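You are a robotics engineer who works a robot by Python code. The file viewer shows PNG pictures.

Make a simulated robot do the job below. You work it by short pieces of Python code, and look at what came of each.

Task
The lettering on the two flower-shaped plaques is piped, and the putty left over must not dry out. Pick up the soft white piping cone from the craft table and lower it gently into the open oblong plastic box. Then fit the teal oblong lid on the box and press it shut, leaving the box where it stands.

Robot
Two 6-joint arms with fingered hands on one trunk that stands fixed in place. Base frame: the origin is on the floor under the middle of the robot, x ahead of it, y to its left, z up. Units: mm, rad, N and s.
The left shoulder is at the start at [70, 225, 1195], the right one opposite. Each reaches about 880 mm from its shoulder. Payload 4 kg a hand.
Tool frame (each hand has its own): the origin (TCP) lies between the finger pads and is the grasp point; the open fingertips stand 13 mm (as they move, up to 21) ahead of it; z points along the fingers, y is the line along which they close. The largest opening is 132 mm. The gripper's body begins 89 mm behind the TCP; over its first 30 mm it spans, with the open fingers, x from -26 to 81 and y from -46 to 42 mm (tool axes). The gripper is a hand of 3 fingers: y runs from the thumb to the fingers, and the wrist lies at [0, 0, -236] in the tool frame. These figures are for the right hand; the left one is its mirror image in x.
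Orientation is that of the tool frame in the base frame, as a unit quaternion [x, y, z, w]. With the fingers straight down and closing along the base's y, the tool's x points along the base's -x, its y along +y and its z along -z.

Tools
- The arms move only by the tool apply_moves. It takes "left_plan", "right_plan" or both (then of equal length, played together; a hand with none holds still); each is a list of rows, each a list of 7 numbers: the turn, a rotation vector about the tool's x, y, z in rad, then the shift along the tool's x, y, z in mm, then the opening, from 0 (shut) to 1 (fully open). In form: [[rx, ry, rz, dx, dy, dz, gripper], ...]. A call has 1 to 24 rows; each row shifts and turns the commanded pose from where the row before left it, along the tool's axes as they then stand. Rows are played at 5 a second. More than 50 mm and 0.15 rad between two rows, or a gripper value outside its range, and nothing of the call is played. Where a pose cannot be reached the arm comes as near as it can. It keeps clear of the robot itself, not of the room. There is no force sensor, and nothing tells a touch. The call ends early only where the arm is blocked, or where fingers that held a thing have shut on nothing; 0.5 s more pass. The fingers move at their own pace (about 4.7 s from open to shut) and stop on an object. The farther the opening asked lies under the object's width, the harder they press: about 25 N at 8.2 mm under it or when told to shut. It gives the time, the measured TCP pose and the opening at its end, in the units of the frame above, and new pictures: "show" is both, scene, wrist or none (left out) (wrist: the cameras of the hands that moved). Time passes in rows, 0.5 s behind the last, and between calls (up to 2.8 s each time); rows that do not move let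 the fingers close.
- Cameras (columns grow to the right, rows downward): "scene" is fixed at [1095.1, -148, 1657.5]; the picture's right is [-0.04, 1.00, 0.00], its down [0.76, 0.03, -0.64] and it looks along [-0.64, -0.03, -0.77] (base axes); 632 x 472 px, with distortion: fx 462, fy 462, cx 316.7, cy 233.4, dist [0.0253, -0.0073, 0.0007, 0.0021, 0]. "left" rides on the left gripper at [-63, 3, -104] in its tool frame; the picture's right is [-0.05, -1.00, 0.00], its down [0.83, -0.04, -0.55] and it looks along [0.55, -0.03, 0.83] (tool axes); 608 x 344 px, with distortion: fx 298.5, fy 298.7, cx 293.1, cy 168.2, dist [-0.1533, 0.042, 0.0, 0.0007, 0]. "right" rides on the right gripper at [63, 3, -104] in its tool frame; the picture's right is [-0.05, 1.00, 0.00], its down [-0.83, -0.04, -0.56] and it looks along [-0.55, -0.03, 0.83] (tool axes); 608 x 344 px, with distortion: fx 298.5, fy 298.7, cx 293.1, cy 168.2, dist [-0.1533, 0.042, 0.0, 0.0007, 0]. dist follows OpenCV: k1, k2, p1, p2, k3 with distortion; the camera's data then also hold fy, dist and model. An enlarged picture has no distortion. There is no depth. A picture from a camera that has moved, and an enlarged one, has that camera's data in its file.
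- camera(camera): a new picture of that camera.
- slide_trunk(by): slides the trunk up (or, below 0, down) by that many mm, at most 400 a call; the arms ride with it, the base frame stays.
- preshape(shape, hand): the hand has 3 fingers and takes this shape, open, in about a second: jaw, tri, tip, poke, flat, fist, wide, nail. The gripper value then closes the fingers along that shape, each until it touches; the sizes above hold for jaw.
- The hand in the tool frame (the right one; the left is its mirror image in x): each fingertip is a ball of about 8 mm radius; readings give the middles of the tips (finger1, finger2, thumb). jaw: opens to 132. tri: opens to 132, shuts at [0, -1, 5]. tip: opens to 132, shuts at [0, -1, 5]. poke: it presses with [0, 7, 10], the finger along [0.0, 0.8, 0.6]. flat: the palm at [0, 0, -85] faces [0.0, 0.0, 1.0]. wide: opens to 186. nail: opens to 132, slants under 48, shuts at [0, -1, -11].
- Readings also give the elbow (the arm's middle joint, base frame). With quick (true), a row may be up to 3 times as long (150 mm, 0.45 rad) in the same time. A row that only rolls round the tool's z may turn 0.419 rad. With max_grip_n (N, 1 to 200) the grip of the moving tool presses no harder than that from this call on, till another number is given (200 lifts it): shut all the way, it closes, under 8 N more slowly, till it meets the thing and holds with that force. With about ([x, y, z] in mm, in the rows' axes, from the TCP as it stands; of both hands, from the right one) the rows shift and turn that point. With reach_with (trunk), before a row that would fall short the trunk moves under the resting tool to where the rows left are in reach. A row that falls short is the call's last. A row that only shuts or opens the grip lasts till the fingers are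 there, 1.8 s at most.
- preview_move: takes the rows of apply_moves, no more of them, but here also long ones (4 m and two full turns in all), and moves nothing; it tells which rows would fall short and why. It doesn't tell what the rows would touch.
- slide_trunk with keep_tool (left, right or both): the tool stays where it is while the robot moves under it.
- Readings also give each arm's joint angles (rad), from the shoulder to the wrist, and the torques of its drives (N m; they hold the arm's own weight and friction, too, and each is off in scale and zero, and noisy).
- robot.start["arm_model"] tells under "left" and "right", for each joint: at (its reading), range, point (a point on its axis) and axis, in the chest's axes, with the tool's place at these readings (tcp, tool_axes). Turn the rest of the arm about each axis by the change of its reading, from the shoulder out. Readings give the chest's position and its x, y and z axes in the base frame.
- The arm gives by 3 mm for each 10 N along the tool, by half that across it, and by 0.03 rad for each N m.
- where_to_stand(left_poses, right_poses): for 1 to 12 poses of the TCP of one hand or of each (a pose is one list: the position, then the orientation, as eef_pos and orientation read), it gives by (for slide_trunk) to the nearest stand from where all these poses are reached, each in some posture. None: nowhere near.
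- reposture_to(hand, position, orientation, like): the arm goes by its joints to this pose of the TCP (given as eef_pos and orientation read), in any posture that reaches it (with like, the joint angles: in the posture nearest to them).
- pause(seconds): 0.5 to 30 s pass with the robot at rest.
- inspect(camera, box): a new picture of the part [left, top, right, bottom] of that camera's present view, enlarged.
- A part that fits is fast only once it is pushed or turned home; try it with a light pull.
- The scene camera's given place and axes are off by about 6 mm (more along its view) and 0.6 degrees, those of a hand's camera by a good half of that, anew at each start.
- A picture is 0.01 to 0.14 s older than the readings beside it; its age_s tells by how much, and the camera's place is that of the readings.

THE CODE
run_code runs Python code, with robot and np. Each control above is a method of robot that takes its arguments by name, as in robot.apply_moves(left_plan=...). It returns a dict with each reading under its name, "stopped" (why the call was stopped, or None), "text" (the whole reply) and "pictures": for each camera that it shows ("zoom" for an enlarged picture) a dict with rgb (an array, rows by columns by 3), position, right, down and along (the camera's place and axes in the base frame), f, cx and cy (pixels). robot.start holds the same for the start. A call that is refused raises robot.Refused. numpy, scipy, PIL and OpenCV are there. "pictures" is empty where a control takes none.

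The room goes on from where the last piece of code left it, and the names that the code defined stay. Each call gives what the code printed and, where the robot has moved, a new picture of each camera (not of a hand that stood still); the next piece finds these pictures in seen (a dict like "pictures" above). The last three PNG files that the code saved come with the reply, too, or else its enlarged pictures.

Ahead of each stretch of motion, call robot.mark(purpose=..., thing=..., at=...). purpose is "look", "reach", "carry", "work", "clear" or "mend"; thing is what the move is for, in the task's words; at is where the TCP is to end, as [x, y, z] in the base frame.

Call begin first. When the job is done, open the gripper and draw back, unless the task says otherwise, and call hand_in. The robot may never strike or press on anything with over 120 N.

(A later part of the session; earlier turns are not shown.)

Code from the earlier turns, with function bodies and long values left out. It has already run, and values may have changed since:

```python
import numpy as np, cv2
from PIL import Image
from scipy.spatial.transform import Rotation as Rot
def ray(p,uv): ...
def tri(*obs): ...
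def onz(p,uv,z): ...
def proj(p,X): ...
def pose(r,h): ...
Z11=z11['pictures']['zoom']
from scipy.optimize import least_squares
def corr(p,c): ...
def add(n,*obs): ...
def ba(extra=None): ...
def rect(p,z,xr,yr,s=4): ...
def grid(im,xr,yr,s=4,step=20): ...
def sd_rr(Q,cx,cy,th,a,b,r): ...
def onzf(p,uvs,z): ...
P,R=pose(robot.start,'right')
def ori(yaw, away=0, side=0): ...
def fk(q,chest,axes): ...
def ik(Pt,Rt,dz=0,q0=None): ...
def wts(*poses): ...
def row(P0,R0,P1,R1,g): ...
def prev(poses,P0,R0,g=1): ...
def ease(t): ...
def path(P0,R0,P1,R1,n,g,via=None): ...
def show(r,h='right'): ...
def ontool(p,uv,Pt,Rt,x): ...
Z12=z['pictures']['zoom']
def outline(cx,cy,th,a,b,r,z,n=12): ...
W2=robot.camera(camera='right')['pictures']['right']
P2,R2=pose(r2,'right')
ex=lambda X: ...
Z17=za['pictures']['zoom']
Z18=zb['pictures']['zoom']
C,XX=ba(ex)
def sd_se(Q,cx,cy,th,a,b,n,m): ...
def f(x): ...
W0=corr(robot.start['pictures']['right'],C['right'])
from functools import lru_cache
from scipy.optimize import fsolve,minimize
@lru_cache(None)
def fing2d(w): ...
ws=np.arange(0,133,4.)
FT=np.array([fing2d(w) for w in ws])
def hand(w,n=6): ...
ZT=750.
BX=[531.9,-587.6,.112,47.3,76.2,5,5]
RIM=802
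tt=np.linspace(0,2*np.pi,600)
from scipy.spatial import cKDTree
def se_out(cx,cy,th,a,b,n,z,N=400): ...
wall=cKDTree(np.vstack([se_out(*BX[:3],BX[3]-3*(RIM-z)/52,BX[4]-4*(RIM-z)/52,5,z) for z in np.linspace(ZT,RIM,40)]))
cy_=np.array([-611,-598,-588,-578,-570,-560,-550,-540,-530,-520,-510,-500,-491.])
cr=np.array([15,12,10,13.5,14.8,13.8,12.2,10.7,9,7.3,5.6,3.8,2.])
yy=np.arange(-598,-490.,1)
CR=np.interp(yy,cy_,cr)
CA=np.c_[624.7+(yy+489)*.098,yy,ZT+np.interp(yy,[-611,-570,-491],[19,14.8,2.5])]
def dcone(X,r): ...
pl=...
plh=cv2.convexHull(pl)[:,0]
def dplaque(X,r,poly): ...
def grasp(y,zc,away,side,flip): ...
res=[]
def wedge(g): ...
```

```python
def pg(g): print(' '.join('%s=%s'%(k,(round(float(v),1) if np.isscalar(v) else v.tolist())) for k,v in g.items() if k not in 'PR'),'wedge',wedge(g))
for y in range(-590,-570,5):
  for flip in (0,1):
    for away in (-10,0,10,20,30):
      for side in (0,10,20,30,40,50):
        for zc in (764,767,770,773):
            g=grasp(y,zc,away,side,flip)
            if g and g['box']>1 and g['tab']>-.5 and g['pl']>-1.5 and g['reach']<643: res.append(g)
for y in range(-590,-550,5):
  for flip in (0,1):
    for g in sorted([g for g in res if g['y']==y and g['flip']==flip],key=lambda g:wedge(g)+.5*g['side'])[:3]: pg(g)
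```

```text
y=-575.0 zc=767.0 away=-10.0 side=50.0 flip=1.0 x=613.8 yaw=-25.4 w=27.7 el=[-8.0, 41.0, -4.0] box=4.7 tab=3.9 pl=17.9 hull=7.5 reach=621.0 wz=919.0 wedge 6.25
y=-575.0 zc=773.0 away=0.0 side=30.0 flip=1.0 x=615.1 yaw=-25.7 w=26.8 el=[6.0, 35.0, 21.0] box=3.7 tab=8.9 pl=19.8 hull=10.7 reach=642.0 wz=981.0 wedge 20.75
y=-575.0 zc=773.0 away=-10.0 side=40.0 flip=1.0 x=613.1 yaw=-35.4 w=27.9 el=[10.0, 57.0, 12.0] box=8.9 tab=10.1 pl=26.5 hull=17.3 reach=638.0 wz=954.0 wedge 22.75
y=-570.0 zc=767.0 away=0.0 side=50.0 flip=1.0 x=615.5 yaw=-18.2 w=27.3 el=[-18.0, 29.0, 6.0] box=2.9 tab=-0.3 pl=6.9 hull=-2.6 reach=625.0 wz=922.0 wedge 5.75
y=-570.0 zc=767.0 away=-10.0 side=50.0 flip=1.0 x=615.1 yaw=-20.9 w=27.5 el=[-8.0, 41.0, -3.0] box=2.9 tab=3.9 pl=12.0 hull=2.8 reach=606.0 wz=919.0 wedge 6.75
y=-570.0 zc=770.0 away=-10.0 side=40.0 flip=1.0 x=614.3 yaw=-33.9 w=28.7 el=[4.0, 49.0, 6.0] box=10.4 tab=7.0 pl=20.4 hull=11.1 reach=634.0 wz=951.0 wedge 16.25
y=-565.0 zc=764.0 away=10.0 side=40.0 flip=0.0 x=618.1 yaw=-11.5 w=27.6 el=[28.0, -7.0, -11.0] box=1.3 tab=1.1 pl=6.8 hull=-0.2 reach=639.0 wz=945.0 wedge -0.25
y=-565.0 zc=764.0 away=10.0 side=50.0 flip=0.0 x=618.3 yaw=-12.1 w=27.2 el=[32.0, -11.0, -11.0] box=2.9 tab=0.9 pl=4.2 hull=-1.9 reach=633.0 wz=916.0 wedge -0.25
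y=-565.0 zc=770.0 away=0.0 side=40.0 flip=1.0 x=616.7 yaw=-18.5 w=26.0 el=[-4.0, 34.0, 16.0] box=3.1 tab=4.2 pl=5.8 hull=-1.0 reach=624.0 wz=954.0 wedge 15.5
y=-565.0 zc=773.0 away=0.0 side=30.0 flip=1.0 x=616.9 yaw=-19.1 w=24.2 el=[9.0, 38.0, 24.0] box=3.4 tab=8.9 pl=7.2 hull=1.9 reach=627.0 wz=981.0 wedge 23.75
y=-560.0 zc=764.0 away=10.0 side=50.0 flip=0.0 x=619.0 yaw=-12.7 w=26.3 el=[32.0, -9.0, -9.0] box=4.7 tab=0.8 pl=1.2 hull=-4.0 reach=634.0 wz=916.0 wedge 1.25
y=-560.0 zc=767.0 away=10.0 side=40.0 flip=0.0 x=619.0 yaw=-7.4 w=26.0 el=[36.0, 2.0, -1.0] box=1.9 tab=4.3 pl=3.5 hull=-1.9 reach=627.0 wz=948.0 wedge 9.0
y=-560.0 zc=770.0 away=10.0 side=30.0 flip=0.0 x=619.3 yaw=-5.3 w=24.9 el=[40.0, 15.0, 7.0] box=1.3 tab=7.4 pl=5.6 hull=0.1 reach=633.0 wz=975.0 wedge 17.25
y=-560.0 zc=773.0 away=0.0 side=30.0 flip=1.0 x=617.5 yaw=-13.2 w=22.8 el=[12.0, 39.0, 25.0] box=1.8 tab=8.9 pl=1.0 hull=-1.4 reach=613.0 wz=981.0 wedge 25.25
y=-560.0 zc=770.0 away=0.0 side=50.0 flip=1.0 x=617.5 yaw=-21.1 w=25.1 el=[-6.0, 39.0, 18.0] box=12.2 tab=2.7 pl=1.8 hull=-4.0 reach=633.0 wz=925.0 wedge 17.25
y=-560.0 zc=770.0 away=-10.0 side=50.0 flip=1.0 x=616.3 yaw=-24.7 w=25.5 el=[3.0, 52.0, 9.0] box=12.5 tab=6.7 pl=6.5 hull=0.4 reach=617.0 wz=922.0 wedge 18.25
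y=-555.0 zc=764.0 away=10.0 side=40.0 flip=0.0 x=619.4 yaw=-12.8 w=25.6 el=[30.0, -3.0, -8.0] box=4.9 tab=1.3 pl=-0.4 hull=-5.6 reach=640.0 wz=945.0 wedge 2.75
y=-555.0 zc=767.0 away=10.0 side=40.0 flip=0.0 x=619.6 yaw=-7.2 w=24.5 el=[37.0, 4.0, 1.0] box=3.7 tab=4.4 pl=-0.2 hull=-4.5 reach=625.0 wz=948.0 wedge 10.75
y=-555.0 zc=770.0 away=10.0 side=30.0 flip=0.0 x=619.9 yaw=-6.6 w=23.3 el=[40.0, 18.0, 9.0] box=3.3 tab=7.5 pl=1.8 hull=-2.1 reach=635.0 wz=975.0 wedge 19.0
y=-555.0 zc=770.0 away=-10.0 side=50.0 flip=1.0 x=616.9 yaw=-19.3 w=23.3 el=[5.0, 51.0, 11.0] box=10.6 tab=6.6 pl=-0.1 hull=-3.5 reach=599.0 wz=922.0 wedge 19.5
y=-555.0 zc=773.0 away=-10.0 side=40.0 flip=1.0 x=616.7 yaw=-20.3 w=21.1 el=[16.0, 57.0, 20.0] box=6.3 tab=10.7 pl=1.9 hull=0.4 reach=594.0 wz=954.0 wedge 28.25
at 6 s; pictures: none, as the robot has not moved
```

```python
ya=np.arange(-611,-490.,6);CRa=np.interp(ya,cy_,cr);CAa=np.c_[624.7+(ya+489)*.098,ya,ZT+np.interp(ya,[-611,-570,-491],[19,14.8,2.5])]
ring=np.vstack([c+r*np.c_[np.cos(tt[::50]),0*tt[::50],np.sin(tt[::50])] for c,r in zip(CAa[[0,6,7,-1]],CRa[[0,6,7,-1]])])
COM=np.array([618.2,-555,763.]);FL=751.5
def inbox(X):
    k=np.clip((RIM-X[:,2])/52,0,1);d=X[:,:2]-BX[:2];c,s=np.cos(BX[2]),np.sin(BX[2])
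    a=BX[3]-1.5-4*k;b=BX[4]-1.5-5*k;u=np.abs(d@[c,s])/a;v=np.abs(d@[-s,c])/b;rho=(u**5+v**5)**.2
    return (1-rho)/np.hypot((u/rho)**4/a,(v/rho)**4/b)
iwall=cKDTree(np.vstack([se_out(*BX[:3],BX[3]-1.5,BX[4]-1.5,5,RIM,1500)]))
def hclear(Hw,rr):
    d=inbox(Hw);up=np.maximum(Hw[:,2]-RIM,0)
    return np.where(d>0,np.hypot(d,up),np.where(up>0,up+d*0.05,d))-rr
def place(g,margin=1.,opn=3):
    H,rr=hand(g['w']+opn);loc=g['R'].inv().apply(ring-g['P']);cm=g['R'].inv().apply(COM-g['P'])
    def po(x): return x[:3]+[532,-587,780],ori(*x[3:])*Rot.from_euler('z',np.pi*g['flip'])
    def con(x):
        p,r=po(x);Q=p+r.apply(loc)
        return np.r_[hclear(p+r.apply(H),rr)-margin,inbox(Q)-2,Q[:,2]-FL]
    best=None
    for x0 in ([0,-5,20,6,0,g['side']-10],[0,-5,20,-10,0,g['side']-15],[0,-5,20,25,0,g['side']-15]):
        s=minimize(lambda x:(po(x)[0]+po(x)[1].apply(cm))[2],x0,constraints={'type':'ineq','fun':con},method='SLSQP',bounds=[(-30,30),(-60,60),(-30,40),(-35,45),(-30,30),(-20,60)],options={'maxiter':150})
        if con(s.x).min()>-.1 and (best is None or s.fun<best.fun): best=s
    return (round(best.fun-764.5,1),(best.x+[532,-587,780,0,0,0]).round(1)) if best is not None else None
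res2=[]
for y in (-562,-556,-550,-545,-540):
    for away in (4,7,10,13,16):
      for side in (15,20,25,30,35,40):
        for zc in (764,766,768,770,772):
            g=grasp(y,zc,away,side,0)
            if g and g['box']>1 and g['tab']>-.5 and g['pl']>-1 and g['reach']<642: res2.append(g)
for y in (-562,-556,-550,-545,-540):
  for zc in (764,766,768,770,772):
    for g in sorted([g for g in res2 if g['y']==y and g['zc']==zc],key=lambda g:g['side']-g['box'])[:1]: pg(g);print('     ',place(g))
g=grasp(-507,760,0,8,0);pg(g);print(place(g))
```

```text
y=-562.0 zc=766.0 away=10.0 side=40.0 flip=0.0 x=618.7 yaw=-8.8 w=26.8 el=[33.0, -1.0, -5.0] box=1.5 tab=3.2 pl=4.8 hull=-1.0 reach=631.0 wz=947.0 wedge 5.5
      (np.float64(5.1), array([ 535.8, -605.7,  775.7,  -26.7,  -10.7,   30.9]))
y=-562.0 zc=768.0 away=13.0 side=35.0 flip=0.0 x=619.1 yaw=-5.6 w=26.1 el=[40.0, 9.0, -2.0] box=2.6 tab=4.1 pl=4.8 hull=-1.1 reach=638.0 wz=960.0 wedge 11.25
      (np.float64(6.6), array([ 535.4, -606.1,  779.4,  -23.2,   -6.3,   28.1]))
y=-562.0 zc=770.0 away=13.0 side=30.0 flip=0.0 x=619.5 yaw=-3.0 w=25.2 el=[43.0, 16.0, 4.0] box=2.6 tab=6.2 pl=5.7 hull=0.2 reach=639.0 wz=973.0 wedge 16.75
      (np.float64(4.8), array([ 536. , -593.8,  779.2,   44.4,   12.2,   20.7]))
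y=-562.0 zc=772.0 away=16.0 side=30.0 flip=0.0 x=620.3 yaw=3.3 w=23.7 el=[54.0, 23.0, 8.0] box=3.3 tab=7.3 pl=4.2 hull=-0.7 reach=636.0 wz=972.0 wedge 23.25
      (np.float64(1.2), array([ 538.5, -593.1,  778.3,   45. ,   10.8,   25.4]))
y=-556.0 zc=764.0 away=7.0 side=35.0 flip=0.0 x=619.1 yaw=-12.9 w=26.1 el=[24.0, -4.0, -5.0] box=1.9 tab=1.8 pl=2.0 hull=-3.7 reach=634.0 wz=960.0 wedge 2.5
      (np.float64(0.6), array([ 536.6, -595.9,  770.2,  -30.1,  -16.4,   29.7]))
y=-556.0 zc=766.0 away=10.0 side=35.0 flip=0.0 x=619.4 yaw=-10.5 w=25.6 el=[32.0, 5.0, -2.0] box=3.3 tab=3.3 pl=1.6 hull=-3.7 reach=639.0 wz=960.0 wedge 8.25
      (np.float64(1.4), array([ 536.1, -595.1,  773. ,  -28.1,  -12.6,   27.8]))
y=-556.0 zc=768.0 away=10.0 side=30.0 flip=0.0 x=619.6 yaw=-9.2 w=25.0 el=[34.0, 12.0, 3.0] box=2.8 tab=5.4 pl=2.5 hull=-2.7 reach=641.0 wz=973.0 wedge 13.0
      (np.float64(0.8), array([ 535.9, -596.4,  774.4,  -26.6,  -10. ,   25.4]))
y=-556.0 zc=770.0 away=10.0 side=30.0 flip=0.0 x=619.8 yaw=-6.7 w=23.7 el=[40.0, 17.0, 8.0] box=2.9 tab=7.5 pl=2.7 hull=-1.7 reach=636.0 wz=975.0 wedge 18.25
      (np.float64(0.5), array([ 535.6, -595.9,  776.1,  -24.1,   -8.9,   27. ]))
y=-556.0 zc=772.0 away=7.0 side=25.0 flip=0.0 x=619.6 yaw=-6.7 w=22.4 el=[40.0, 23.0, 17.0] box=1.2 tab=10.7 pl=4.6 hull=1.3 reach=631.0 wz=988.0 wedge 24.25
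      (np.float64(-0.5), array([ 536.1, -597.7,  777.1,  -22.8,   -7.7,   25.1]))
y=-550.0 zc=770.0 away=7.0 side=25.0 flip=0.0 x=620.1 yaw=-8.4 w=21.5 el=[37.0, 21.0, 14.0] box=2.7 tab=8.8 pl=-0.4 hull=-1.7 reach=632.0 wz=986.0 wedge 21.5
      (np.float64(-0.5), array([ 533.3, -575.1,  775.2,  -24.3,   -8.4,   24.7]))
y=-550.0 zc=772.0 away=7.0 side=20.0 flip=0.0 x=620.4 yaw=-9.9 w=19.8 el=[40.0, 31.0, 19.0] box=3.5 tab=10.9 pl=1.7 hull=0.4 reach=640.0 wz=996.0 wedge 27.25
      (np.float64(-0.5), array([ 535.9, -580.3,  777.3,  -25.9,   -7.7,   19.3]))
y=-545.0 zc=770.0 away=4.0 side=15.0 flip=0.0 x=620.5 yaw=-13.5 w=19.7 el=[31.0, 30.0, 19.0] box=1.7 tab=9.9 pl=-0.5 hull=-0.6 reach=636.0 wz=1002.0 wedge 24.75
      (np.float64(-0.5), array([ 538.9, -587.9,  775.3,  -25.6,  -10.6,   13.3]))
y=-545.0 zc=772.0 away=4.0 side=15.0 flip=0.0 x=620.6 yaw=-13.3 w=17.5 el=[37.0, 36.0, 25.0] box=2.8 tab=12.0 pl=1.5 hull=1.5 reach=636.0 wz=1004.0 wedge 30.75
      (np.float64(-0.5), array([ 541.7, -586.2,  777.3,  -16. ,  -10.6,   13.4]))
y=-540.0 zc=770.0 away=4.0 side=15.0 flip=0.0 x=621.1 yaw=-13.5 w=17.0 el=[35.0, 34.0, 23.0] box=4.1 tab=10.0 pl=-0.5 hull=-0.5 reach=634.0 wz=1002.0 wedge 28.75
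      (np.float64(-0.5), array([ 540.2, -578.7,  775.3,  -20.3,  -10.6,   13.3]))
y=-540.0 zc=772.0 away=4.0 side=15.0 flip=0.0 x=621.3 yaw=-13.4 w=14.4 el=[41.0, 41.0, 29.0] box=5.3 tab=12.0 pl=1.6 hull=1.6 reach=634.0 wz=1004.0 wedge 35.0
      (np.float64(-0.5), array([ 539.8, -573.4,  777.3,   -6. ,  -10.6,   13.4]))
y=-507.0 zc=760.0 away=0.0 side=8.0 flip=0.0 x=623.7 yaw=-17.2 w=9.3 el=[19.0, 27.0, 16.0] box=15.9 tab=0.2 pl=-3.0 hull=-8.8 reach=615.0 wz=998.0 wedge 19.5
(np.float64(1.2), array([ 535.6, -552. ,  771.8,  -17.5,   -5.2,    1.5]))
at 6 s; pictures: none, as the robot has not moved
```

```python
def clear_all(Pg,Rg,w):
    H,rr=hand(w);Hw=Pg+Rg.apply(H)
    return dict(box=round((wall.query(Hw)[0]-rr).min(),1),tab=round((Hw[:,2]-rr).min()-ZT,1),pl=round(dplaque(Hw,rr,pl),1),hull=round(dplaque(Hw,rr,plh),1),cone=[round(dcone(Hw[i],rr[i])[0],1) for i in (17,35,53)])
out=[]
for y in (-562,-560,-558,-556):
    for away in (8,10,12,14,16):
      for side in (34,37,40,43):
        for zc in (765,766,767,768,769):
            g=grasp(y,zc,away,side,0)
            if g and g['reach']<637 and wedge(g)<12:
                c=clear_all(g['P'],g['R'],33);out.append((min(c['box'],c['tab'],c['pl']+1,c['hull']+6),g,c))
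for side in (34,37,40,43):
  for m,g,c in sorted([o for o in out if o[1]['side']==side],key=lambda o:-o[0])[:2]:
    pg(g);print('   ',{k:np.array(v).tolist() for k,v in c.items()},place(g,2,4))
```

```text
y=-556.0 zc=765.0 away=8.0 side=34.0 flip=0.0 x=619.2 yaw=-11.7 w=26.0 el=[27.0, 0.0, -3.0] box=2.1 tab=3.1 pl=2.1 hull=-3.5 reach=636.0 wz=962.0 wedge 5.25
    {'box': 0.8, 'tab': 2.8, 'pl': 2.0, 'hull': -4.2, 'cone': [3.3, 3.5, 3.2]} (np.float64(3.8), array([ 535.4, -591. ,  774.4,  -30.6,  -10.4,   24. ]))
y=-556.0 zc=766.0 away=8.0 side=34.0 flip=0.0 x=619.3 yaw=-10.4 w=25.7 el=[29.0, 3.0, -1.0] box=1.8 tab=4.1 pl=2.0 hull=-3.1 reach=632.0 wz=963.0 wedge 7.5
    {'box': 0.4, 'tab': 3.8, 'pl': 2.0, 'hull': -4.0, 'cone': [3.4, 3.7, 3.3]} (np.float64(4.5), array([ 536.5, -596.2,  776.1,  -29.3,  -10.2,   23.7]))
y=-556.0 zc=766.0 away=10.0 side=37.0 flip=0.0 x=619.4 yaw=-10.0 w=25.5 el=[33.0, 3.0, -2.0] box=3.5 tab=3.3 pl=1.1 hull=-3.9 reach=636.0 wz=955.0 wedge 8.0
    {'box': 2.0, 'tab': 2.9, 'pl': 1.0, 'hull': -4.6, 'cone': [3.5, 3.7, 3.4]} (np.float64(4.5), array([ 536.2, -594.9,  776. ,  -28.6,  -11.7,   26.8]))
y=-556.0 zc=767.0 away=10.0 side=37.0 flip=0.0 x=619.5 yaw=-8.3 w=25.1 el=[35.0, 6.0, 0.0] box=3.2 tab=4.4 pl=1.2 hull=-3.6 reach=632.0 wz=956.0 wedge 10.25
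    {'box': 1.6, 'tab': 3.9, 'pl': 1.0, 'hull': -4.7, 'cone': [3.6, 3.9, 3.6]} (np.float64(5.2), array([ 536. , -595. ,  777.7,  -27.2,  -10.2,   26.7]))
y=-560.0 zc=767.0 away=12.0 side=40.0 flip=0.0 x=619.2 yaw=-7.6 w=26.0 el=[38.0, 5.0, -3.0] box=3.3 tab=3.5 pl=3.0 hull=-2.5 reach=634.0 wz=947.0 wedge 9.25
    {'box': 1.9, 'tab': 3.1, 'pl': 2.8, 'hull': -3.4, 'cone': [3.1, 3.4, 3.2]} (np.float64(7.9), array([ 538.3, -604.5,  779.5,  -24.4,  -10.4,   27.1]))
y=-558.0 zc=766.0 away=10.0 side=40.0 flip=0.0 x=619.2 yaw=-9.6 w=25.9 el=[33.0, 1.0, -3.0] box=3.1 tab=3.3 pl=2.1 hull=-3.2 reach=632.0 wz=947.0 wedge 7.0
    {'box': 1.8, 'tab': 2.9, 'pl': 1.9, 'hull': -4.0, 'cone': [3.3, 3.5, 3.2]} (np.float64(5.5), array([ 536.3, -599.2,  776.6,  -28.4,  -11.9,   28.8]))
y=-562.0 zc=767.0 away=14.0 side=43.0 flip=0.0 x=619.1 yaw=-5.6 w=26.2 el=[42.0, 4.0, -5.0] box=3.7 tab=2.7 pl=2.4 hull=-2.6 reach=631.0 wz=938.0 wedge 9.0
    {'box': 2.4, 'tab': 2.2, 'pl': 2.0, 'hull': -3.5, 'cone': [3.0, 3.3, 3.1]} (np.float64(10.4), array([ 537.2, -606.8,  781.3,  -23.5,   -8. ,   28.2]))
y=-560.0 zc=766.0 away=12.0 side=43.0 flip=0.0 x=619.1 yaw=-9.2 w=26.2 el=[37.0, 1.0, -6.0] box=3.9 tab=2.5 pl=2.2 hull=-2.9 reach=635.0 wz=938.0 wedge 6.5
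    {'box': 2.5, 'tab': 2.1, 'pl': 2.0, 'hull': -3.8, 'cone': [3.1, 3.3, 3.1]} (np.float64(7.0), array([ 535.4, -599.9,  777.7,  -28.2,  -10.8,   30.4]))
at 6 s; pictures: none, as the robot has not moved
```

```python
G=grasp(-558,766,10,39,0);pg(G);print(G['P'])
print(clear_all(P2+[0,0,-69],R2,43))
robot.mark(purpose='reach',thing='piping cone',at=[float(v) for v in G['P'].round()])
r3=robot.slide_trunk(by=-70);show(r3)
P3,R3_=pose(r3,'right')
Ppre=G['P']+[1,0,22]
rows=path(P3,R3_,Ppre,G['R'],6,33/132)
def walk(P0,R0,rows):
    o=[]
    for r in rows:
        P0=P0+R0.apply(r[3:6]);R0=R0*Rot.from_rotvec(r[:3]);o.append((P0,R0))
    return o
for (p,q),w in zip(walk(P3,R3_,rows),(43,40,36,33,33,33)): print(p.round(),{k:np.array(v).tolist() for k,v in clear_all(p,q,w).items()})
print(robot.preview_move(right_plan=rows+[row(Ppre,G['R'],G['P']+[1,0,0],G['R'],.25)])['text'])
print(G['P']+[1,0,0]+G['R'].apply(r3['right_fingertips']))
```

```text
y=-558.0 zc=766.0 away=10.0 side=39.0 flip=0.0 x=619.2 yaw=-9.8 w=25.9 el=[33.0, 1.0, -3.0] box=3.0 tab=3.3 pl=2.3 hull=-3.1 reach=634.0 wz=950.0 wedge 7.0
[ 620.26357237 -555.31299198  769.44402716]
{'box': np.float64(6.0), 'tab': np.float64(50.6), 'pl': np.float64(40.9), 'hull': np.float64(40.2), 'cone': [np.float64(41.3), np.float64(38.7), np.float64(30.1)]}
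stopped None t 7.8
  eef_pos [614.7, -555.3, 815.0]
  orientation [0.694, -0.692, 0.091, 0.175]
  gripper_width 42.9
  fingertips [[11.5, 29.2, 4.9], [-11.9, 28.2, 4.3], [0.2, -29.6, 4.3]]
  joint angles [2.122, 0.461, 0.0, 0.878, 2.473, 1.218, -0.159]
  joint torques [17.28, -1.63, 4.0, -5.08, -0.66, 0.04, 0.14]
  chest [19.4, -0.7, 1005.2]
[ 615. -555.  812.] {'box': 4.0, 'tab': 45.6, 'pl': 36.0, 'hull': 35.1, 'cone': [37.5, 34.5, 26.1]}
[ 617. -555.  808.] {'box': 4.1, 'tab': 41.4, 'pl': 32.2, 'hull': 31.0, 'cone': [33.4, 29.6, 22.3]}
[ 618. -555.  803.] {'box': 4.5, 'tab': 36.7, 'pl': 27.9, 'hull': 26.4, 'cone': [28.5, 23.7, 18.0]}
[ 619. -555.  798.] {'box': 4.6, 'tab': 32.0, 'pl': 23.8, 'hull': 21.9, 'cone': [23.8, 18.1, 14.2]}
[ 620. -555.  794.] {'box': 4.7, 'tab': 27.8, 'pl': 20.2, 'hull': 17.8, 'cone': [20.5, 14.3, 11.9]}
[ 621. -555.  791.] {'box': 5.9, 'tab': 24.9, 'pl': 17.9, 'hull': 15.0, 'cone': [18.2, 11.7, 10.6]}
every row is in reach
right fingertips at the last pose, as now bent (base frame): [[592.0, -563.0, 777.0], [593.0, -544.0, 762.0], [650.0, -562.0, 760.0]]
[[ 591.46591618 -562.35839839  777.89162644]
 [ 593.16008059 -543.81299846  763.67480724]
 [ 648.94943284 -563.0056502   761.13703373]]
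at 8 s; pictures: scene, right, left
```

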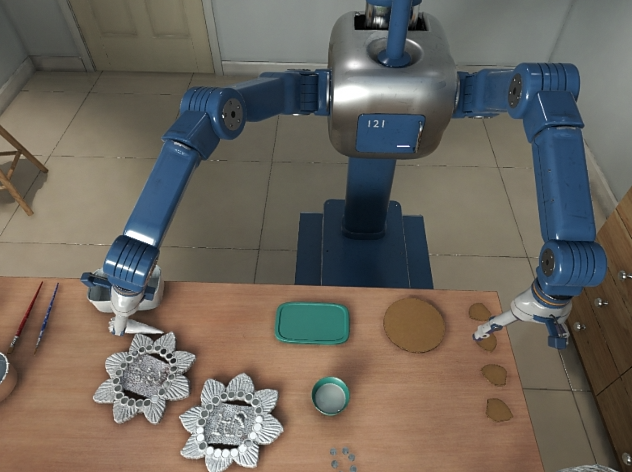

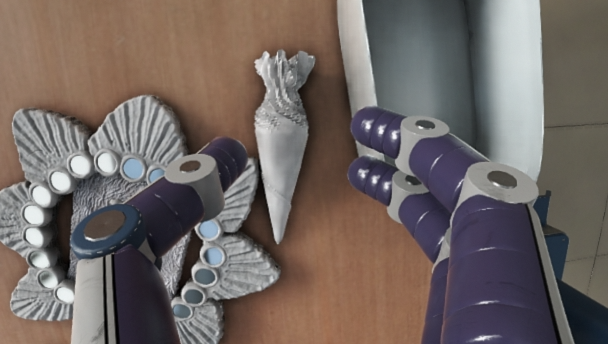

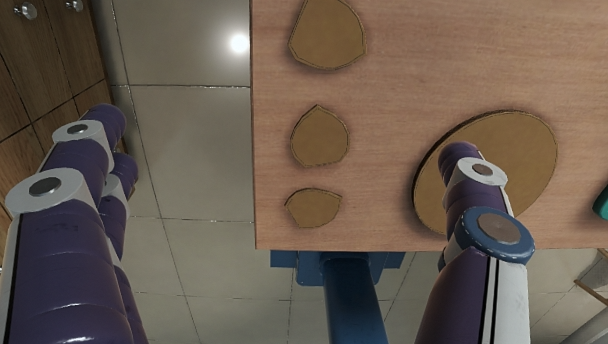

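```python
def overlay(p,cam,Xs,name,sc=2):
    im=cv2.resize(p['rgb'],None,fx=sc,fy=sc,interpolation=cv2.INTER_CUBIC);pc=corr(p,C[cam])
    for X,col in zip(Xs,[(255,0,0),(255,255,0),(0,255,0),(0,255,255),(255,0,255)]):
        for u,v in (proj(pc,X)+.5)*sc-.5:
            if 0<=u<im.shape[1] and 0<=v<im.shape[0]: cv2.circle(im,(int(round(u)),int(round(v))),1,col,-1)
    Image.fromarray(im).save(name)
r4=robot.apply_moves(right_plan=rows,show='wrist');show(r4)
P4,R4=pose(r4,'right');print(P4-Ppre,(R4*G['R'].inv()).as_rotvec())
conesil=np.vstack([CA+np.outer(CR,[1,0,0]),CA-np.outer(CR,[1,0,0])])[::3]
overlay(r4['pictures']['right'],'right',[se_out(*BX[:5],5,RIM,120),conesil,P4+R4.apply(r4['right_fingertips']),np.c_[pl,np.full(len(pl),760)]],'a.png')
```

```text
stopped None t 9.5
  eef_pos [622.0, -553.8, 788.7]
  orientation [-0.626, 0.701, -0.15, -0.307]
  gripper_width 32.5
  fingertips [[11.8, 23.3, 4.7], [-12.4, 24.4, 5.3], [0.2, -24.5, 4.4]]
  joint angles [1.908, 0.33, 0.0, 0.716, 2.314, 1.332, 0.082]
  joint torques [21.31, 1.8, 2.65, -5.65, -0.95, 0.04, -0.08]
  chest [19.9, -0.8, 1005.2]
[ 0.73642763  1.51299198 -2.74402716] [ 1.99201271e-03  7.58059437e-05 -3.88790713e-03]
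at 9 s; pictures: scene, right, a.png
```

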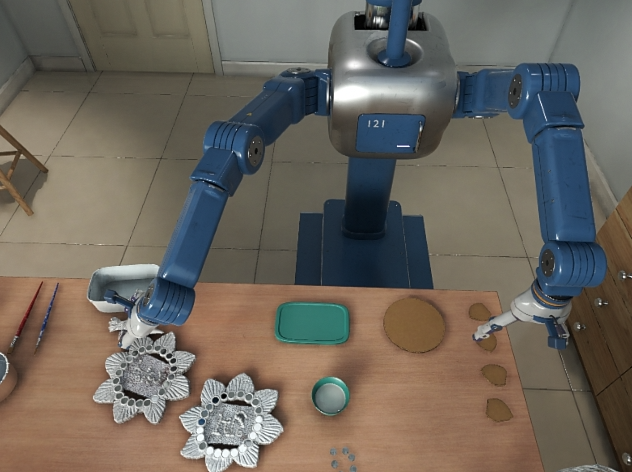

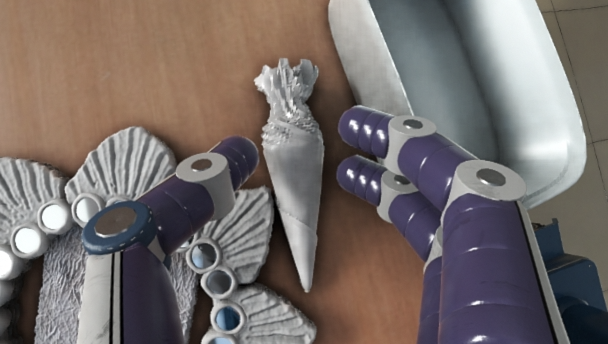

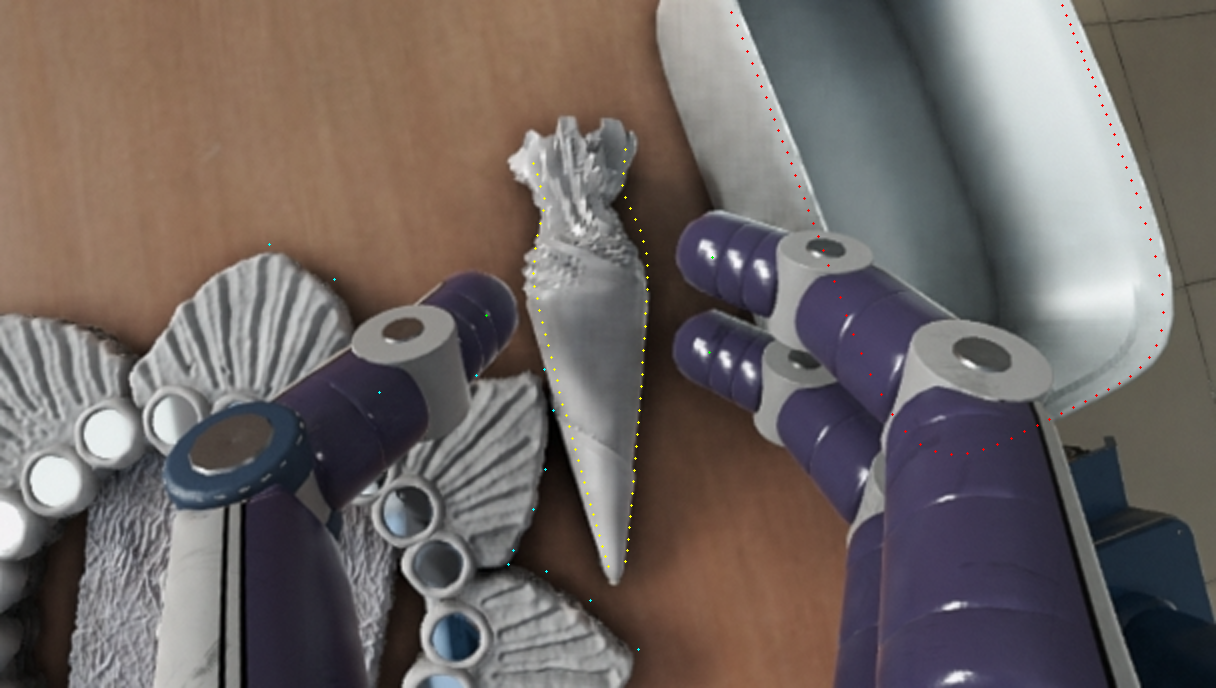

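```python
Pg=np.array([621.5,-556,769.7])
rows=path(P4,R4,Pg,R4,4,33/132)
r5=robot.apply_moves(right_plan=rows,show='wrist');show(r5)
P5,R5=pose(r5,'right')
overlay(r5['pictures']['right'],'right',[se_out(*BX[:5],5,RIM,120),conesil,P5+R5.apply(r5['right_fingertips']),np.c_[pl,np.full(len(pl),760)]],'a.png')
if r5['stopped'] is None and np.linalg.norm(P5-Pg)<2.5:
    r6=robot.apply_moves(right_plan=[[0,0,0,0,0,0,0]]*3,max_grip_n=6,show='wrist');show(r6)
```

```text
stopped None t 10.7
  eef_pos [620.0, -556.9, 770.7]
  orientation [-0.626, 0.701, -0.15, -0.307]
  gripper_width 32.5
  fingertips [[11.8, 23.3, 4.7], [-12.4, 24.4, 5.3], [0.2, -24.5, 4.4]]
  joint angles [1.866, 0.333, 0.0, 0.695, 2.321, 1.311, 0.087]
  joint torques [19.19, 0.26, 2.31, -5.63, -0.92, 0.13, -0.13]
  chest [19.9, -0.8, 1005.2]
stopped None t 13.8
  eef_pos [620.4, -557.6, 770.2]
  orientation [-0.626, 0.701, -0.15, -0.307]
  gripper_width 8.4
  fingertips [[12.0, 5.9, 5.2], [-12.1, 13.4, 4.7], [-0.2, -15.5, 4.3]]
  joint angles [1.866, 0.333, 0.0, 0.698, 2.32, 1.309, 0.091]
  joint torques [19.3, 0.34, 0.12, -4.9, -0.29, -0.03, -0.09]
  chest [19.7, -0.7, 1005.2]
at 14 s; pictures: scene, right, a.png
```

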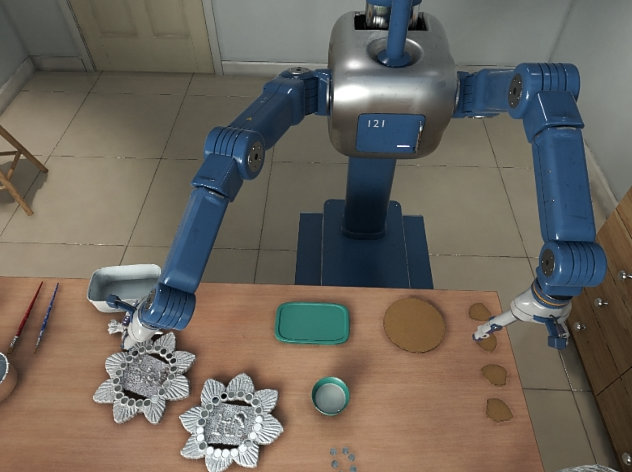

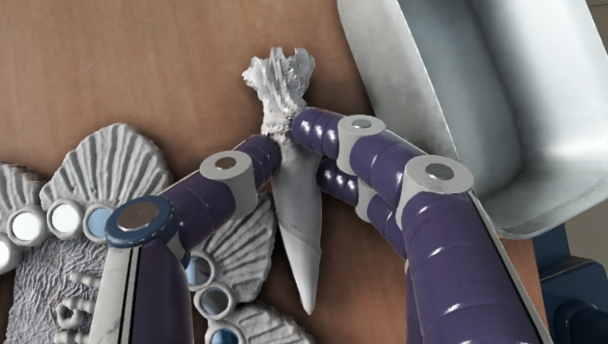

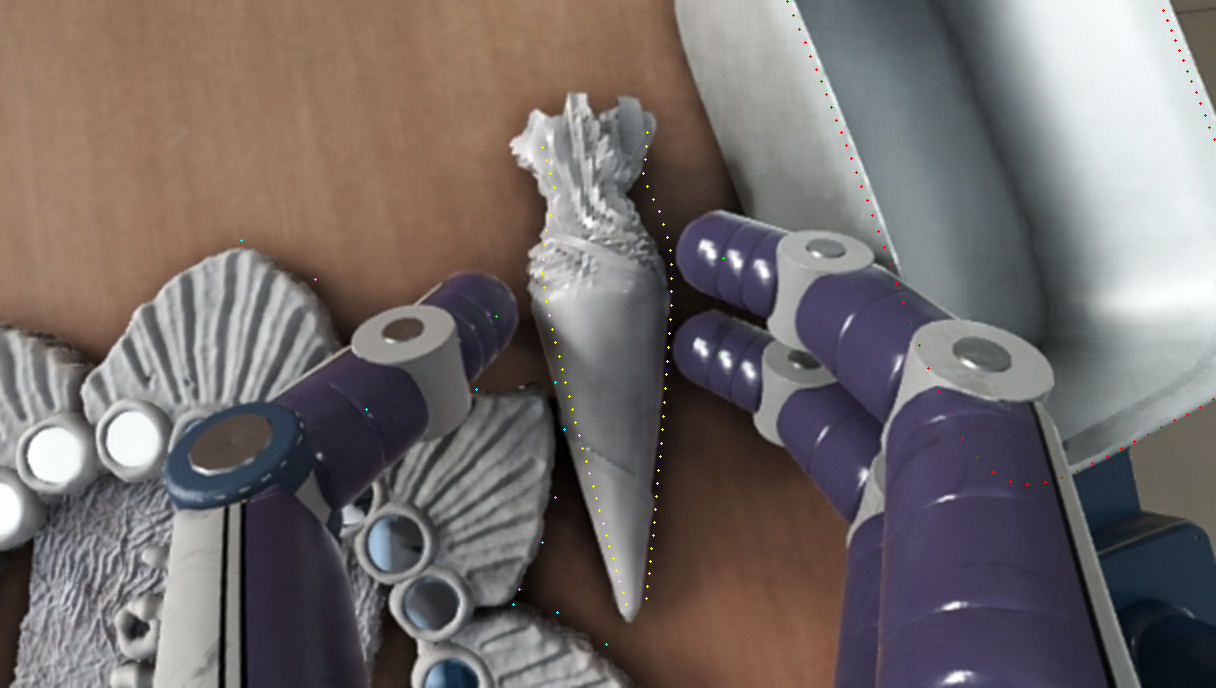

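```python
z=robot.inspect(camera='right',box=[200,70,400,220])
z=robot.inspect(camera='scene',box=[90,295,180,362])
print(r6['text'])
```

```text
clock: 13.8
left_eef_pos: [658.8, 225.0, 847.6]
left_orientation: [0.0, 1.0, 0.0, 0.0]
left_gripper_width: 131.9
left_shape: jaw
left_fingertips: [[-12.6, 73.6, 4.7], [12.0, 73.8, 4.9], [0.0, -74.9, 4.6]]
left_joint angles: [2.281, 0.002, 0.0, 1.11, -0.002, -1.154, 1.571]
left_joint torques: [12.42, 0.6, -1.02, -4.64, -0.15, 0.1, 0.01]
left_elbow: [334.0, 223.8, 1193.4]
right_eef_pos: [620.4, -557.6, 770.2]
right_orientation: [-0.626, 0.701, -0.15, -0.307]
right_gripper_width: 8.4
right_shape: jaw
right_fingertips: [[12.0, 5.9, 5.2], [-12.1, 13.4, 4.7], [-0.2, -15.5, 4.3]]
right_joint angles: [1.866, 0.333, 0.0, 0.698, 2.32, 1.309, 0.091]
right_joint torques: [19.3, 0.34, 0.12, -4.9, -0.29, -0.03, -0.09]
right_elbow: [372.0, -332.2, 1067.9]
right joints allow a turn about the tool's z of: [2.967, -2.967]
trunk travel left (down, up): [-538.0, 302.0]
chest position: [19.7, -0.7, 1005.2]
chest axes: [[0.9998, 0.0, -0.0189], [0.0, 1.0, -0.0001], [0.0189, 0.0001, 0.9998]]
at 14 s; pictures: 082_zoom.png, 083_zoom.png
```

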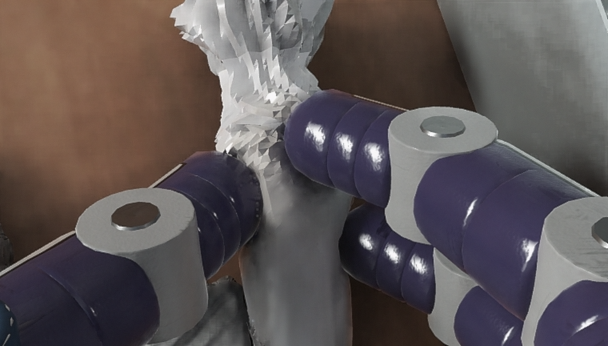

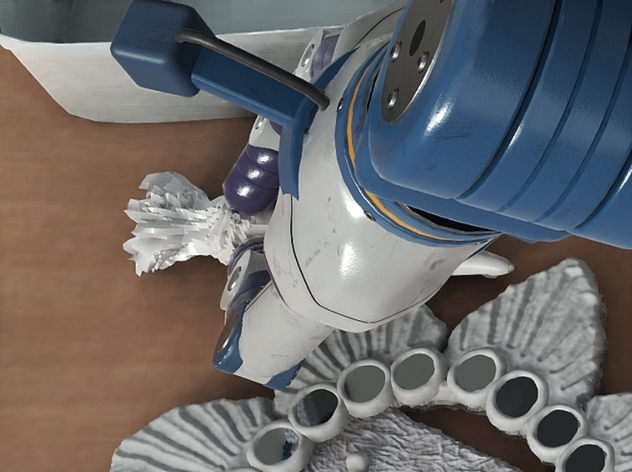

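```python
P6,R6=pose(r6,'right')
robot.mark(purpose='carry',thing='piping cone',at=[536,-596,776])
rows=path(P6,R6,P6+[1,0,30],R6,5,0)
r7=robot.apply_moves(right_plan=rows,max_grip_n=4,show='wrist');show(r7)
z=robot.inspect(camera='scene',box=[80,280,180,355]);Z20=z['pictures']['zoom']
```

```text
stopped None t 15.2
  eef_pos [622.0, -557.0, 800.7]
  orientation [-0.626, 0.702, -0.149, -0.307]
  gripper_width 8.1
  fingertips [[11.8, 5.8, 6.8], [-12.1, 13.4, 4.7], [-0.2, -16.4, 3.5]]
  joint angles [1.925, 0.335, 0.0, 0.712, 2.311, 1.344, 0.066]
  joint torques [18.97, 1.12, 2.55, -6.09, -1.06, 0.3, 0.08]
  chest [19.9, -0.9, 1005.2]
at 15 s; pictures: scene, right, 085_zoom.png
```

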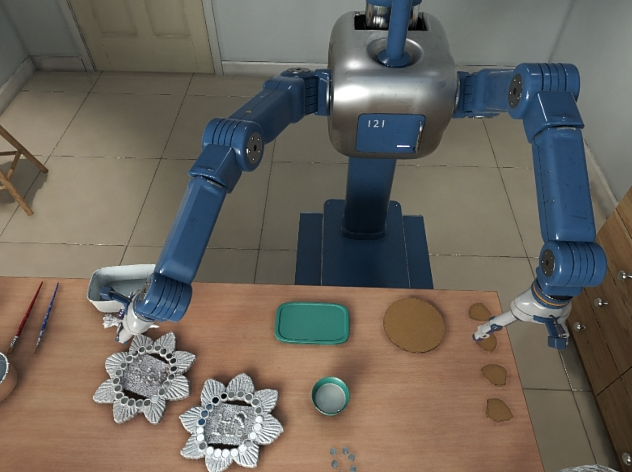

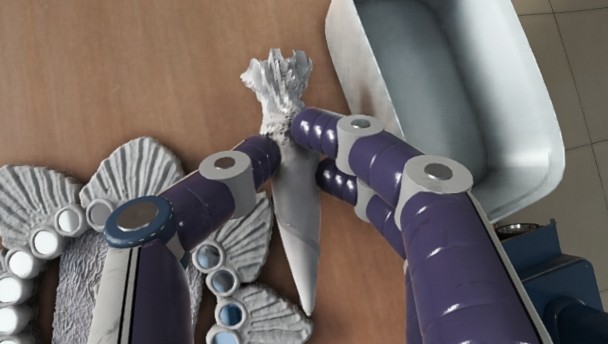

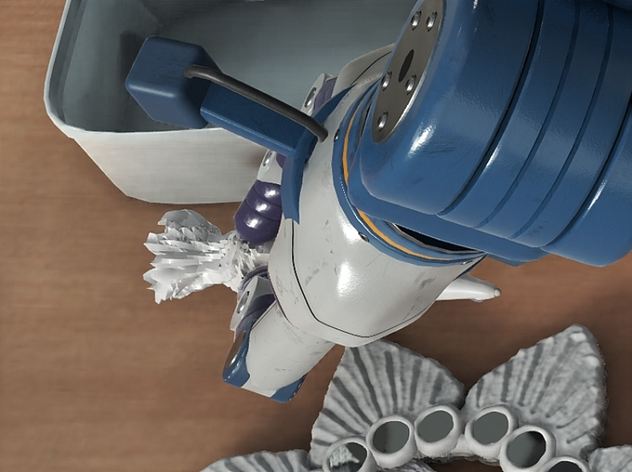

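```python
P7,R7=pose(r7,'right');W7=r7['pictures']['right']
print('tip',tri((corr(Z20,C['scene']),(499,292)),(corr(W7,C['right']),(308,315))))
print('tail',tri((corr(Z20,C['scene']),(145,245)),(corr(W7,C['right']),(275,48))))
print('tail2',tri((corr(Z20,C['scene']),(158,302)),(corr(W7,C['right']),(241,76))))
z=robot.inspect(camera='right',box=[300,0,590,235]);Z21=z['pictures']['zoom']
ol=[se_out(*BX[:5],5,RIM,120),se_out(*BX[:3],BX[3]-5.5,BX[4]-6.5,5,FL,120)]
overlay(Z21,'right',ol,'a.png');overlay(Z12,'right',ol,'b.png');overlay(Z11,'scene',ol,'c.png')
```

```text
tip (array([ 630.5, -489.4,  788.2]), [np.float64(0.8), np.float64(0.8)])
tail (array([ 622.6, -606.9,  799.2]), [np.float64(0.5), np.float64(0.5)])
tail2 (array([ 638.8, -600.2,  790.4]), [np.float64(0.5), np.float64(0.5)])
at 15 s; pictures: a.png, b.png, c.png
```

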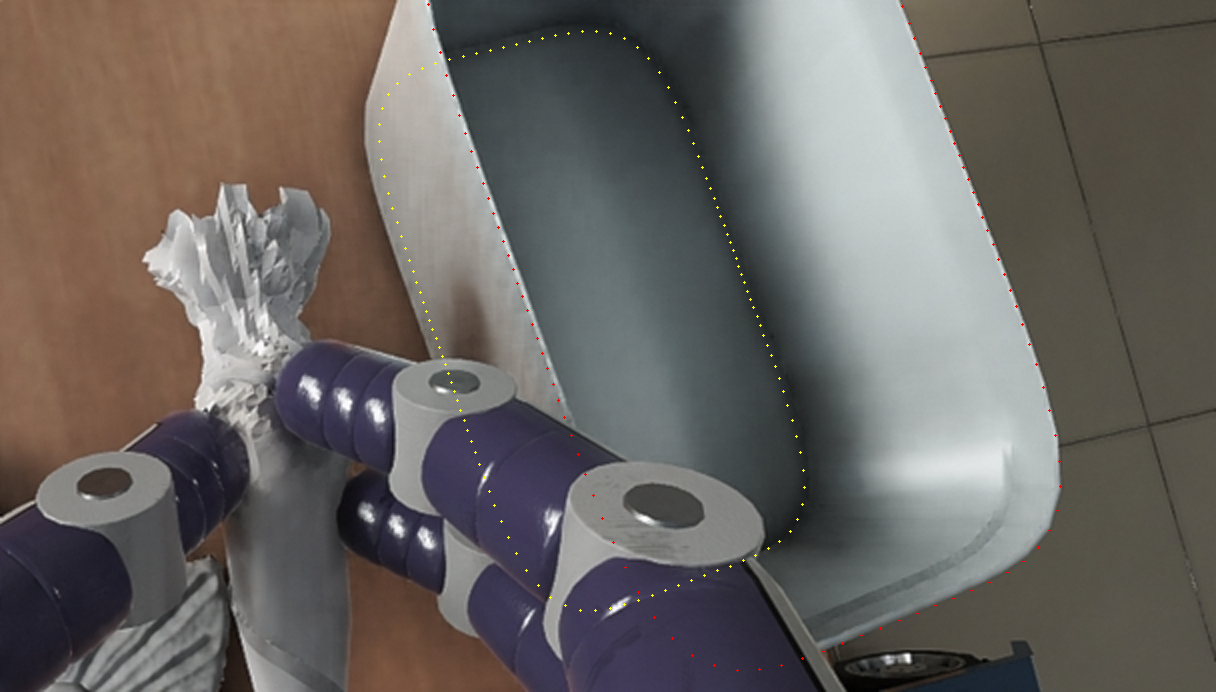

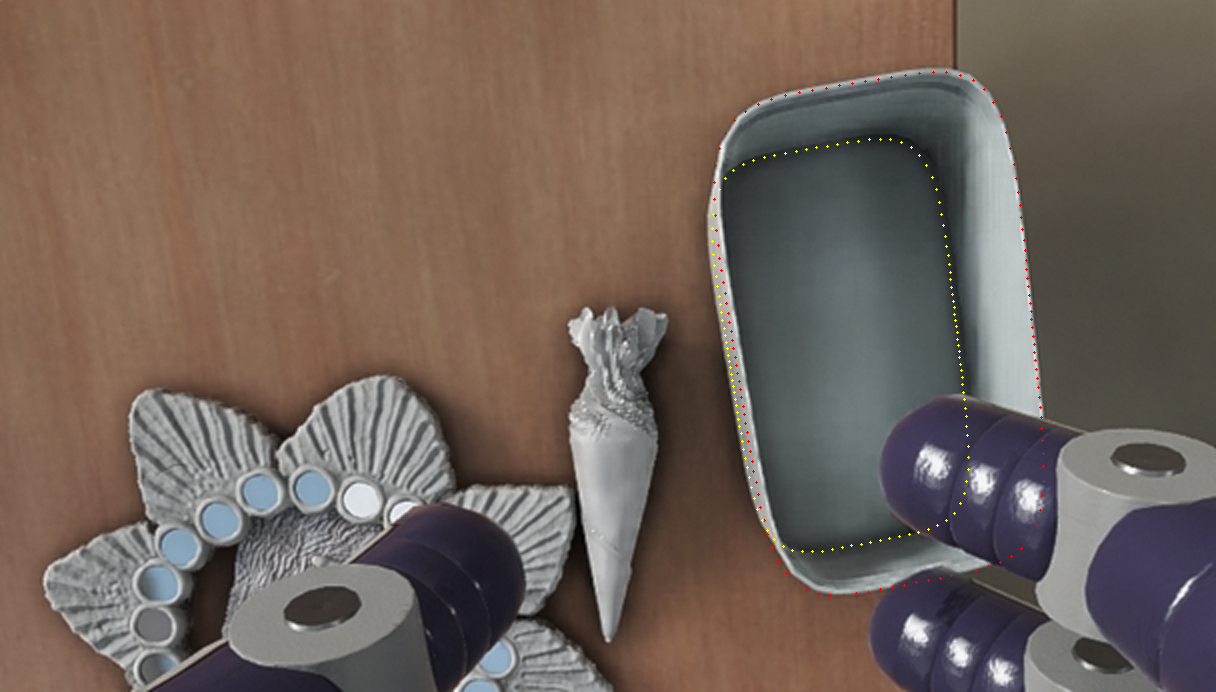

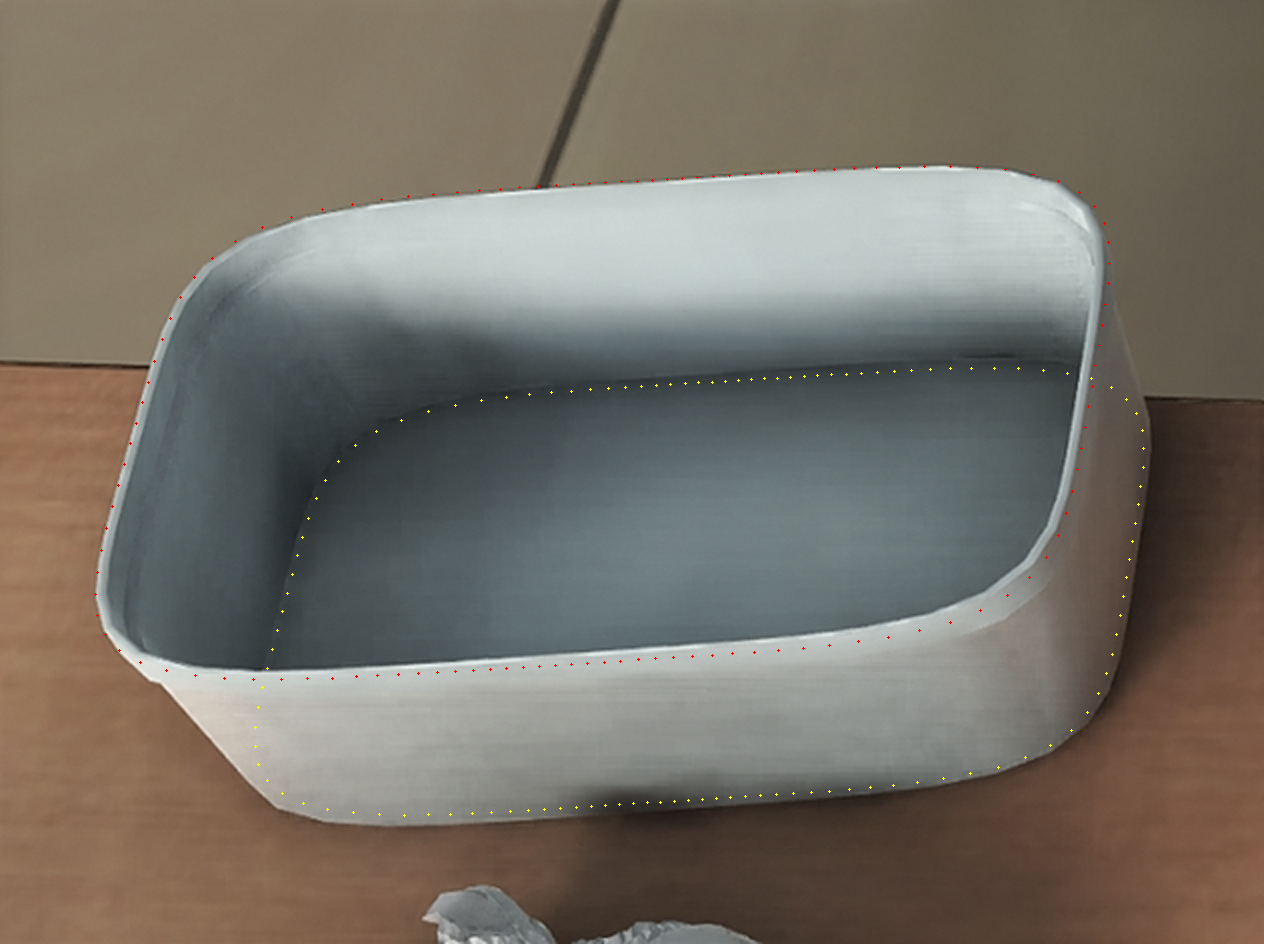

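```python
tipW=np.array([630.5,-489.4,788.2]);tailW=np.array([622,-608,799.])
ss=np.array([0,.12,.3,.36,.5,.75,1]);rs=np.array([17,12,14,14.8,12.5,7.3,2])
ring=np.vstack([tailW+(tipW-tailW)*s+r*np.c_[np.cos(tt[::50]),0*tt[::50],np.sin(tt[::50])] for s,r in zip(ss,rs)])
loc=R7.inv().apply(ring-P7);cm=R7.inv().apply(tailW+(tipW-tailW)*.45-P7)
def po(x): return x[:3]+[532,-587,780],ori(*x[3:])
def marg(x,w=29,up=3):
    p,r=po(x);Q=p+r.apply(loc);H,rr=hand(w);H2,_=hand(14)
    return hclear(p+[0,0,up]+r.apply(H),rr),hclear(p+r.apply(H2),rr),inbox(Q),Q[:,2]-FL,(p+r.apply(cm))[2]
sols={}
for comz in (766,767,768,770):
  best=None
  for x0 in ([3,-5,0,-25,-10,30,0],[3,-5,0,-15,-5,35,0],[3,0,0,-30,-10,30,0]):
    def con(x):
        a,b,c,d,e=marg(x[:6]);return np.r_[a-x[6],b-x[6],c-x[6]-1,d,comz-e]
    s=minimize(lambda x:-x[6],x0,constraints={'type':'ineq','fun':con},method='SLSQP',options={'maxiter':300})
    if con(s.x).min()>-.1 and (best is None or s.fun<best.fun): best=s
  if best is not None:
    sols[comz]=best.x[:6];print(comz,po(best.x[:6])[0].round(1),best.x[3:].round(1),[round(float(np.min(v)),1) for v in marg(best.x[:6])],(po(best.x[:6])[0]+po(best.x[:6])[1].apply(R7.inv().apply([tipW-P7,tailW-P7]))).round().tolist())
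```

```text
766 [ 532.8 -603.6  770.7] [-28.8 -10.8  34.2   0.6] [0.6, 0.9, 1.6, -0.0, 766.0] [[566.0, -543.0, 763.0], [517.0, -652.0, 768.0]]
767 [ 533.  -603.5  771.7] [-28.7 -10.   33.1   0.9] [0.9, 1.3, 1.9, 0.0, 767.0] [[566.0, -543.0, 765.0], [518.0, -652.0, 768.0]]
768 [ 533.1 -603.3  772.7] [-28.6  -9.   32.1   1.1] [1.1, 1.5, 2.1, 0.0, 768.0] [[566.0, -542.0, 768.0], [518.0, -652.0, 768.0]]
770 [ 534.5 -602.8  774.7] [-27.2  -8.1  29.9   1.7] [1.7, 1.8, 2.7, -0.0, 770.0] [[565.0, -541.0, 772.0], [521.0, -652.0, 768.0]]
at 15 s; pictures: none, as the robot has not moved
```

```python
for comz in (767,769,771):
  best=None
  for x0 in ([3,-5,0,-25,-10,30,0],[3,-5,0,-15,-5,35,0],[3,0,0,-30,-10,30,0]):
    def con(x):
        a,b,c,d,e=marg(x[:6],28,2);return np.r_[a-x[6],b-x[6],c-2,c[:24]-5,d,comz-e]
    s=minimize(lambda x:-x[6],x0,constraints={'type':'ineq','fun':con},method='SLSQP',options={'maxiter':300})
    if con(s.x).min()>-.1 and (best is None or s.fun<best.fun): best=s
  sols[comz]=best.x[:6];print(comz,po(best.x[:6])[0].round(1),best.x[3:].round(1),[round(float(np.min(v)),1) for v in marg(best.x[:6],28,2)])
  print(marg(best.x[:6],28,2)[0].reshape(3,-1).round(0))
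Pp,Rp=po(sols[769])
Pov=Pp+[0,0,58]
rows=path(P7,R7,Pov,Rp,13,0,via=[P7+[0,0,55],Pov+[10,5,25]])
for p,q in walk(P7,R7,rows):
    Q=p+q.apply(loc);H,rr=hand(14)
    print(p.round(),wall.query(Q)[0].min().round(1),(wall.query(p+q.apply(H))[0]-rr).min().round(1))
print(robot.preview_move(right_plan=rows+[row(Pov,Rp,Pp,Rp,0)])['text'])
```

```text
767 [ 532.4 -599.6  771.7] [-28.4 -10.   33.1   0.7] [0.7, 1.5, 2.0, 0.0, 767.0]
[[44. 38. 28. 18. 10.  2.  1.  1.  1.  1.  1.  1.  2.  4.  5.  6.  8.  9.]
 [24. 20. 18. 18. 19. 17. 18. 18. 17. 16. 15. 14. 16. 17. 18. 19. 20. 22.]
 [37. 31. 25. 20. 14.  8.  4.  1.  1.  3.  6.  9. 11. 13. 15. 18. 22. 28.]]
769 [ 532.6 -600.2  773.7] [-29.   -8.4  31.    1.4] [1.4, 2.2, 2.0, 0.0, 769.0]
[[50. 42. 31. 22. 13.  5.  3.  1.  1.  1.  1.  1.  3.  4.  6.  7.  8. 10.]
 [31. 26. 23. 21. 21. 19. 19. 19. 18. 17. 16. 15. 16. 17. 19. 20. 21. 22.]
 [40. 34. 28. 22. 16. 10.  6.  3.  1.  3.  6.  9. 11. 13. 15. 18. 23. 28.]]
771 [ 533.2 -601.   775.7] [-29.2  -6.8  28.8   2.1] [2.1, 2.9, 2.0, 0.0, 771.0]
[[56. 45. 34. 25. 17.  8.  5.  3.  2.  2.  2.  2.  3.  5.  6.  8.  9. 10.]
 [37. 32. 28. 26. 24. 20. 21. 20. 19. 18. 17. 16. 17. 18. 19. 20. 22. 23.]
 [43. 36. 30. 24. 18. 11.  7.  4.  2.  3.  6.  9. 11. 13. 15. 18. 22. 27.]]
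[ 621. -557.  808.] 22.2 16.9
[ 619. -558.  817.] 21.7 19.8
[ 615. -560.  826.] 20.0 21.1
[ 608. -564.  834.] 20.0 20.9
[ 598. -568.  840.] 20.4 21.7
[ 587. -574.  845.] 23.3 24.4
[ 575. -580.  847.] 25.4 29.0
[ 563. -585.  847.] 27.9 33.6
[ 553. -590.  846.] 30.3 34.7
[ 544. -595.  843.] 27.9 36.3
[ 538. -597.  839.] 23.7 37.4
[ 534. -599.  835.] 20.2 36.2
[ 533. -600.  832.] 17.9 32.1
every row is in reach
right fingertips at the last pose, as now bent (base frame): [[521.0, -610.0, 774.0], [526.0, -588.0, 761.0], [546.0, -611.0, 773.0]]
at 15 s; pictures: scene
```

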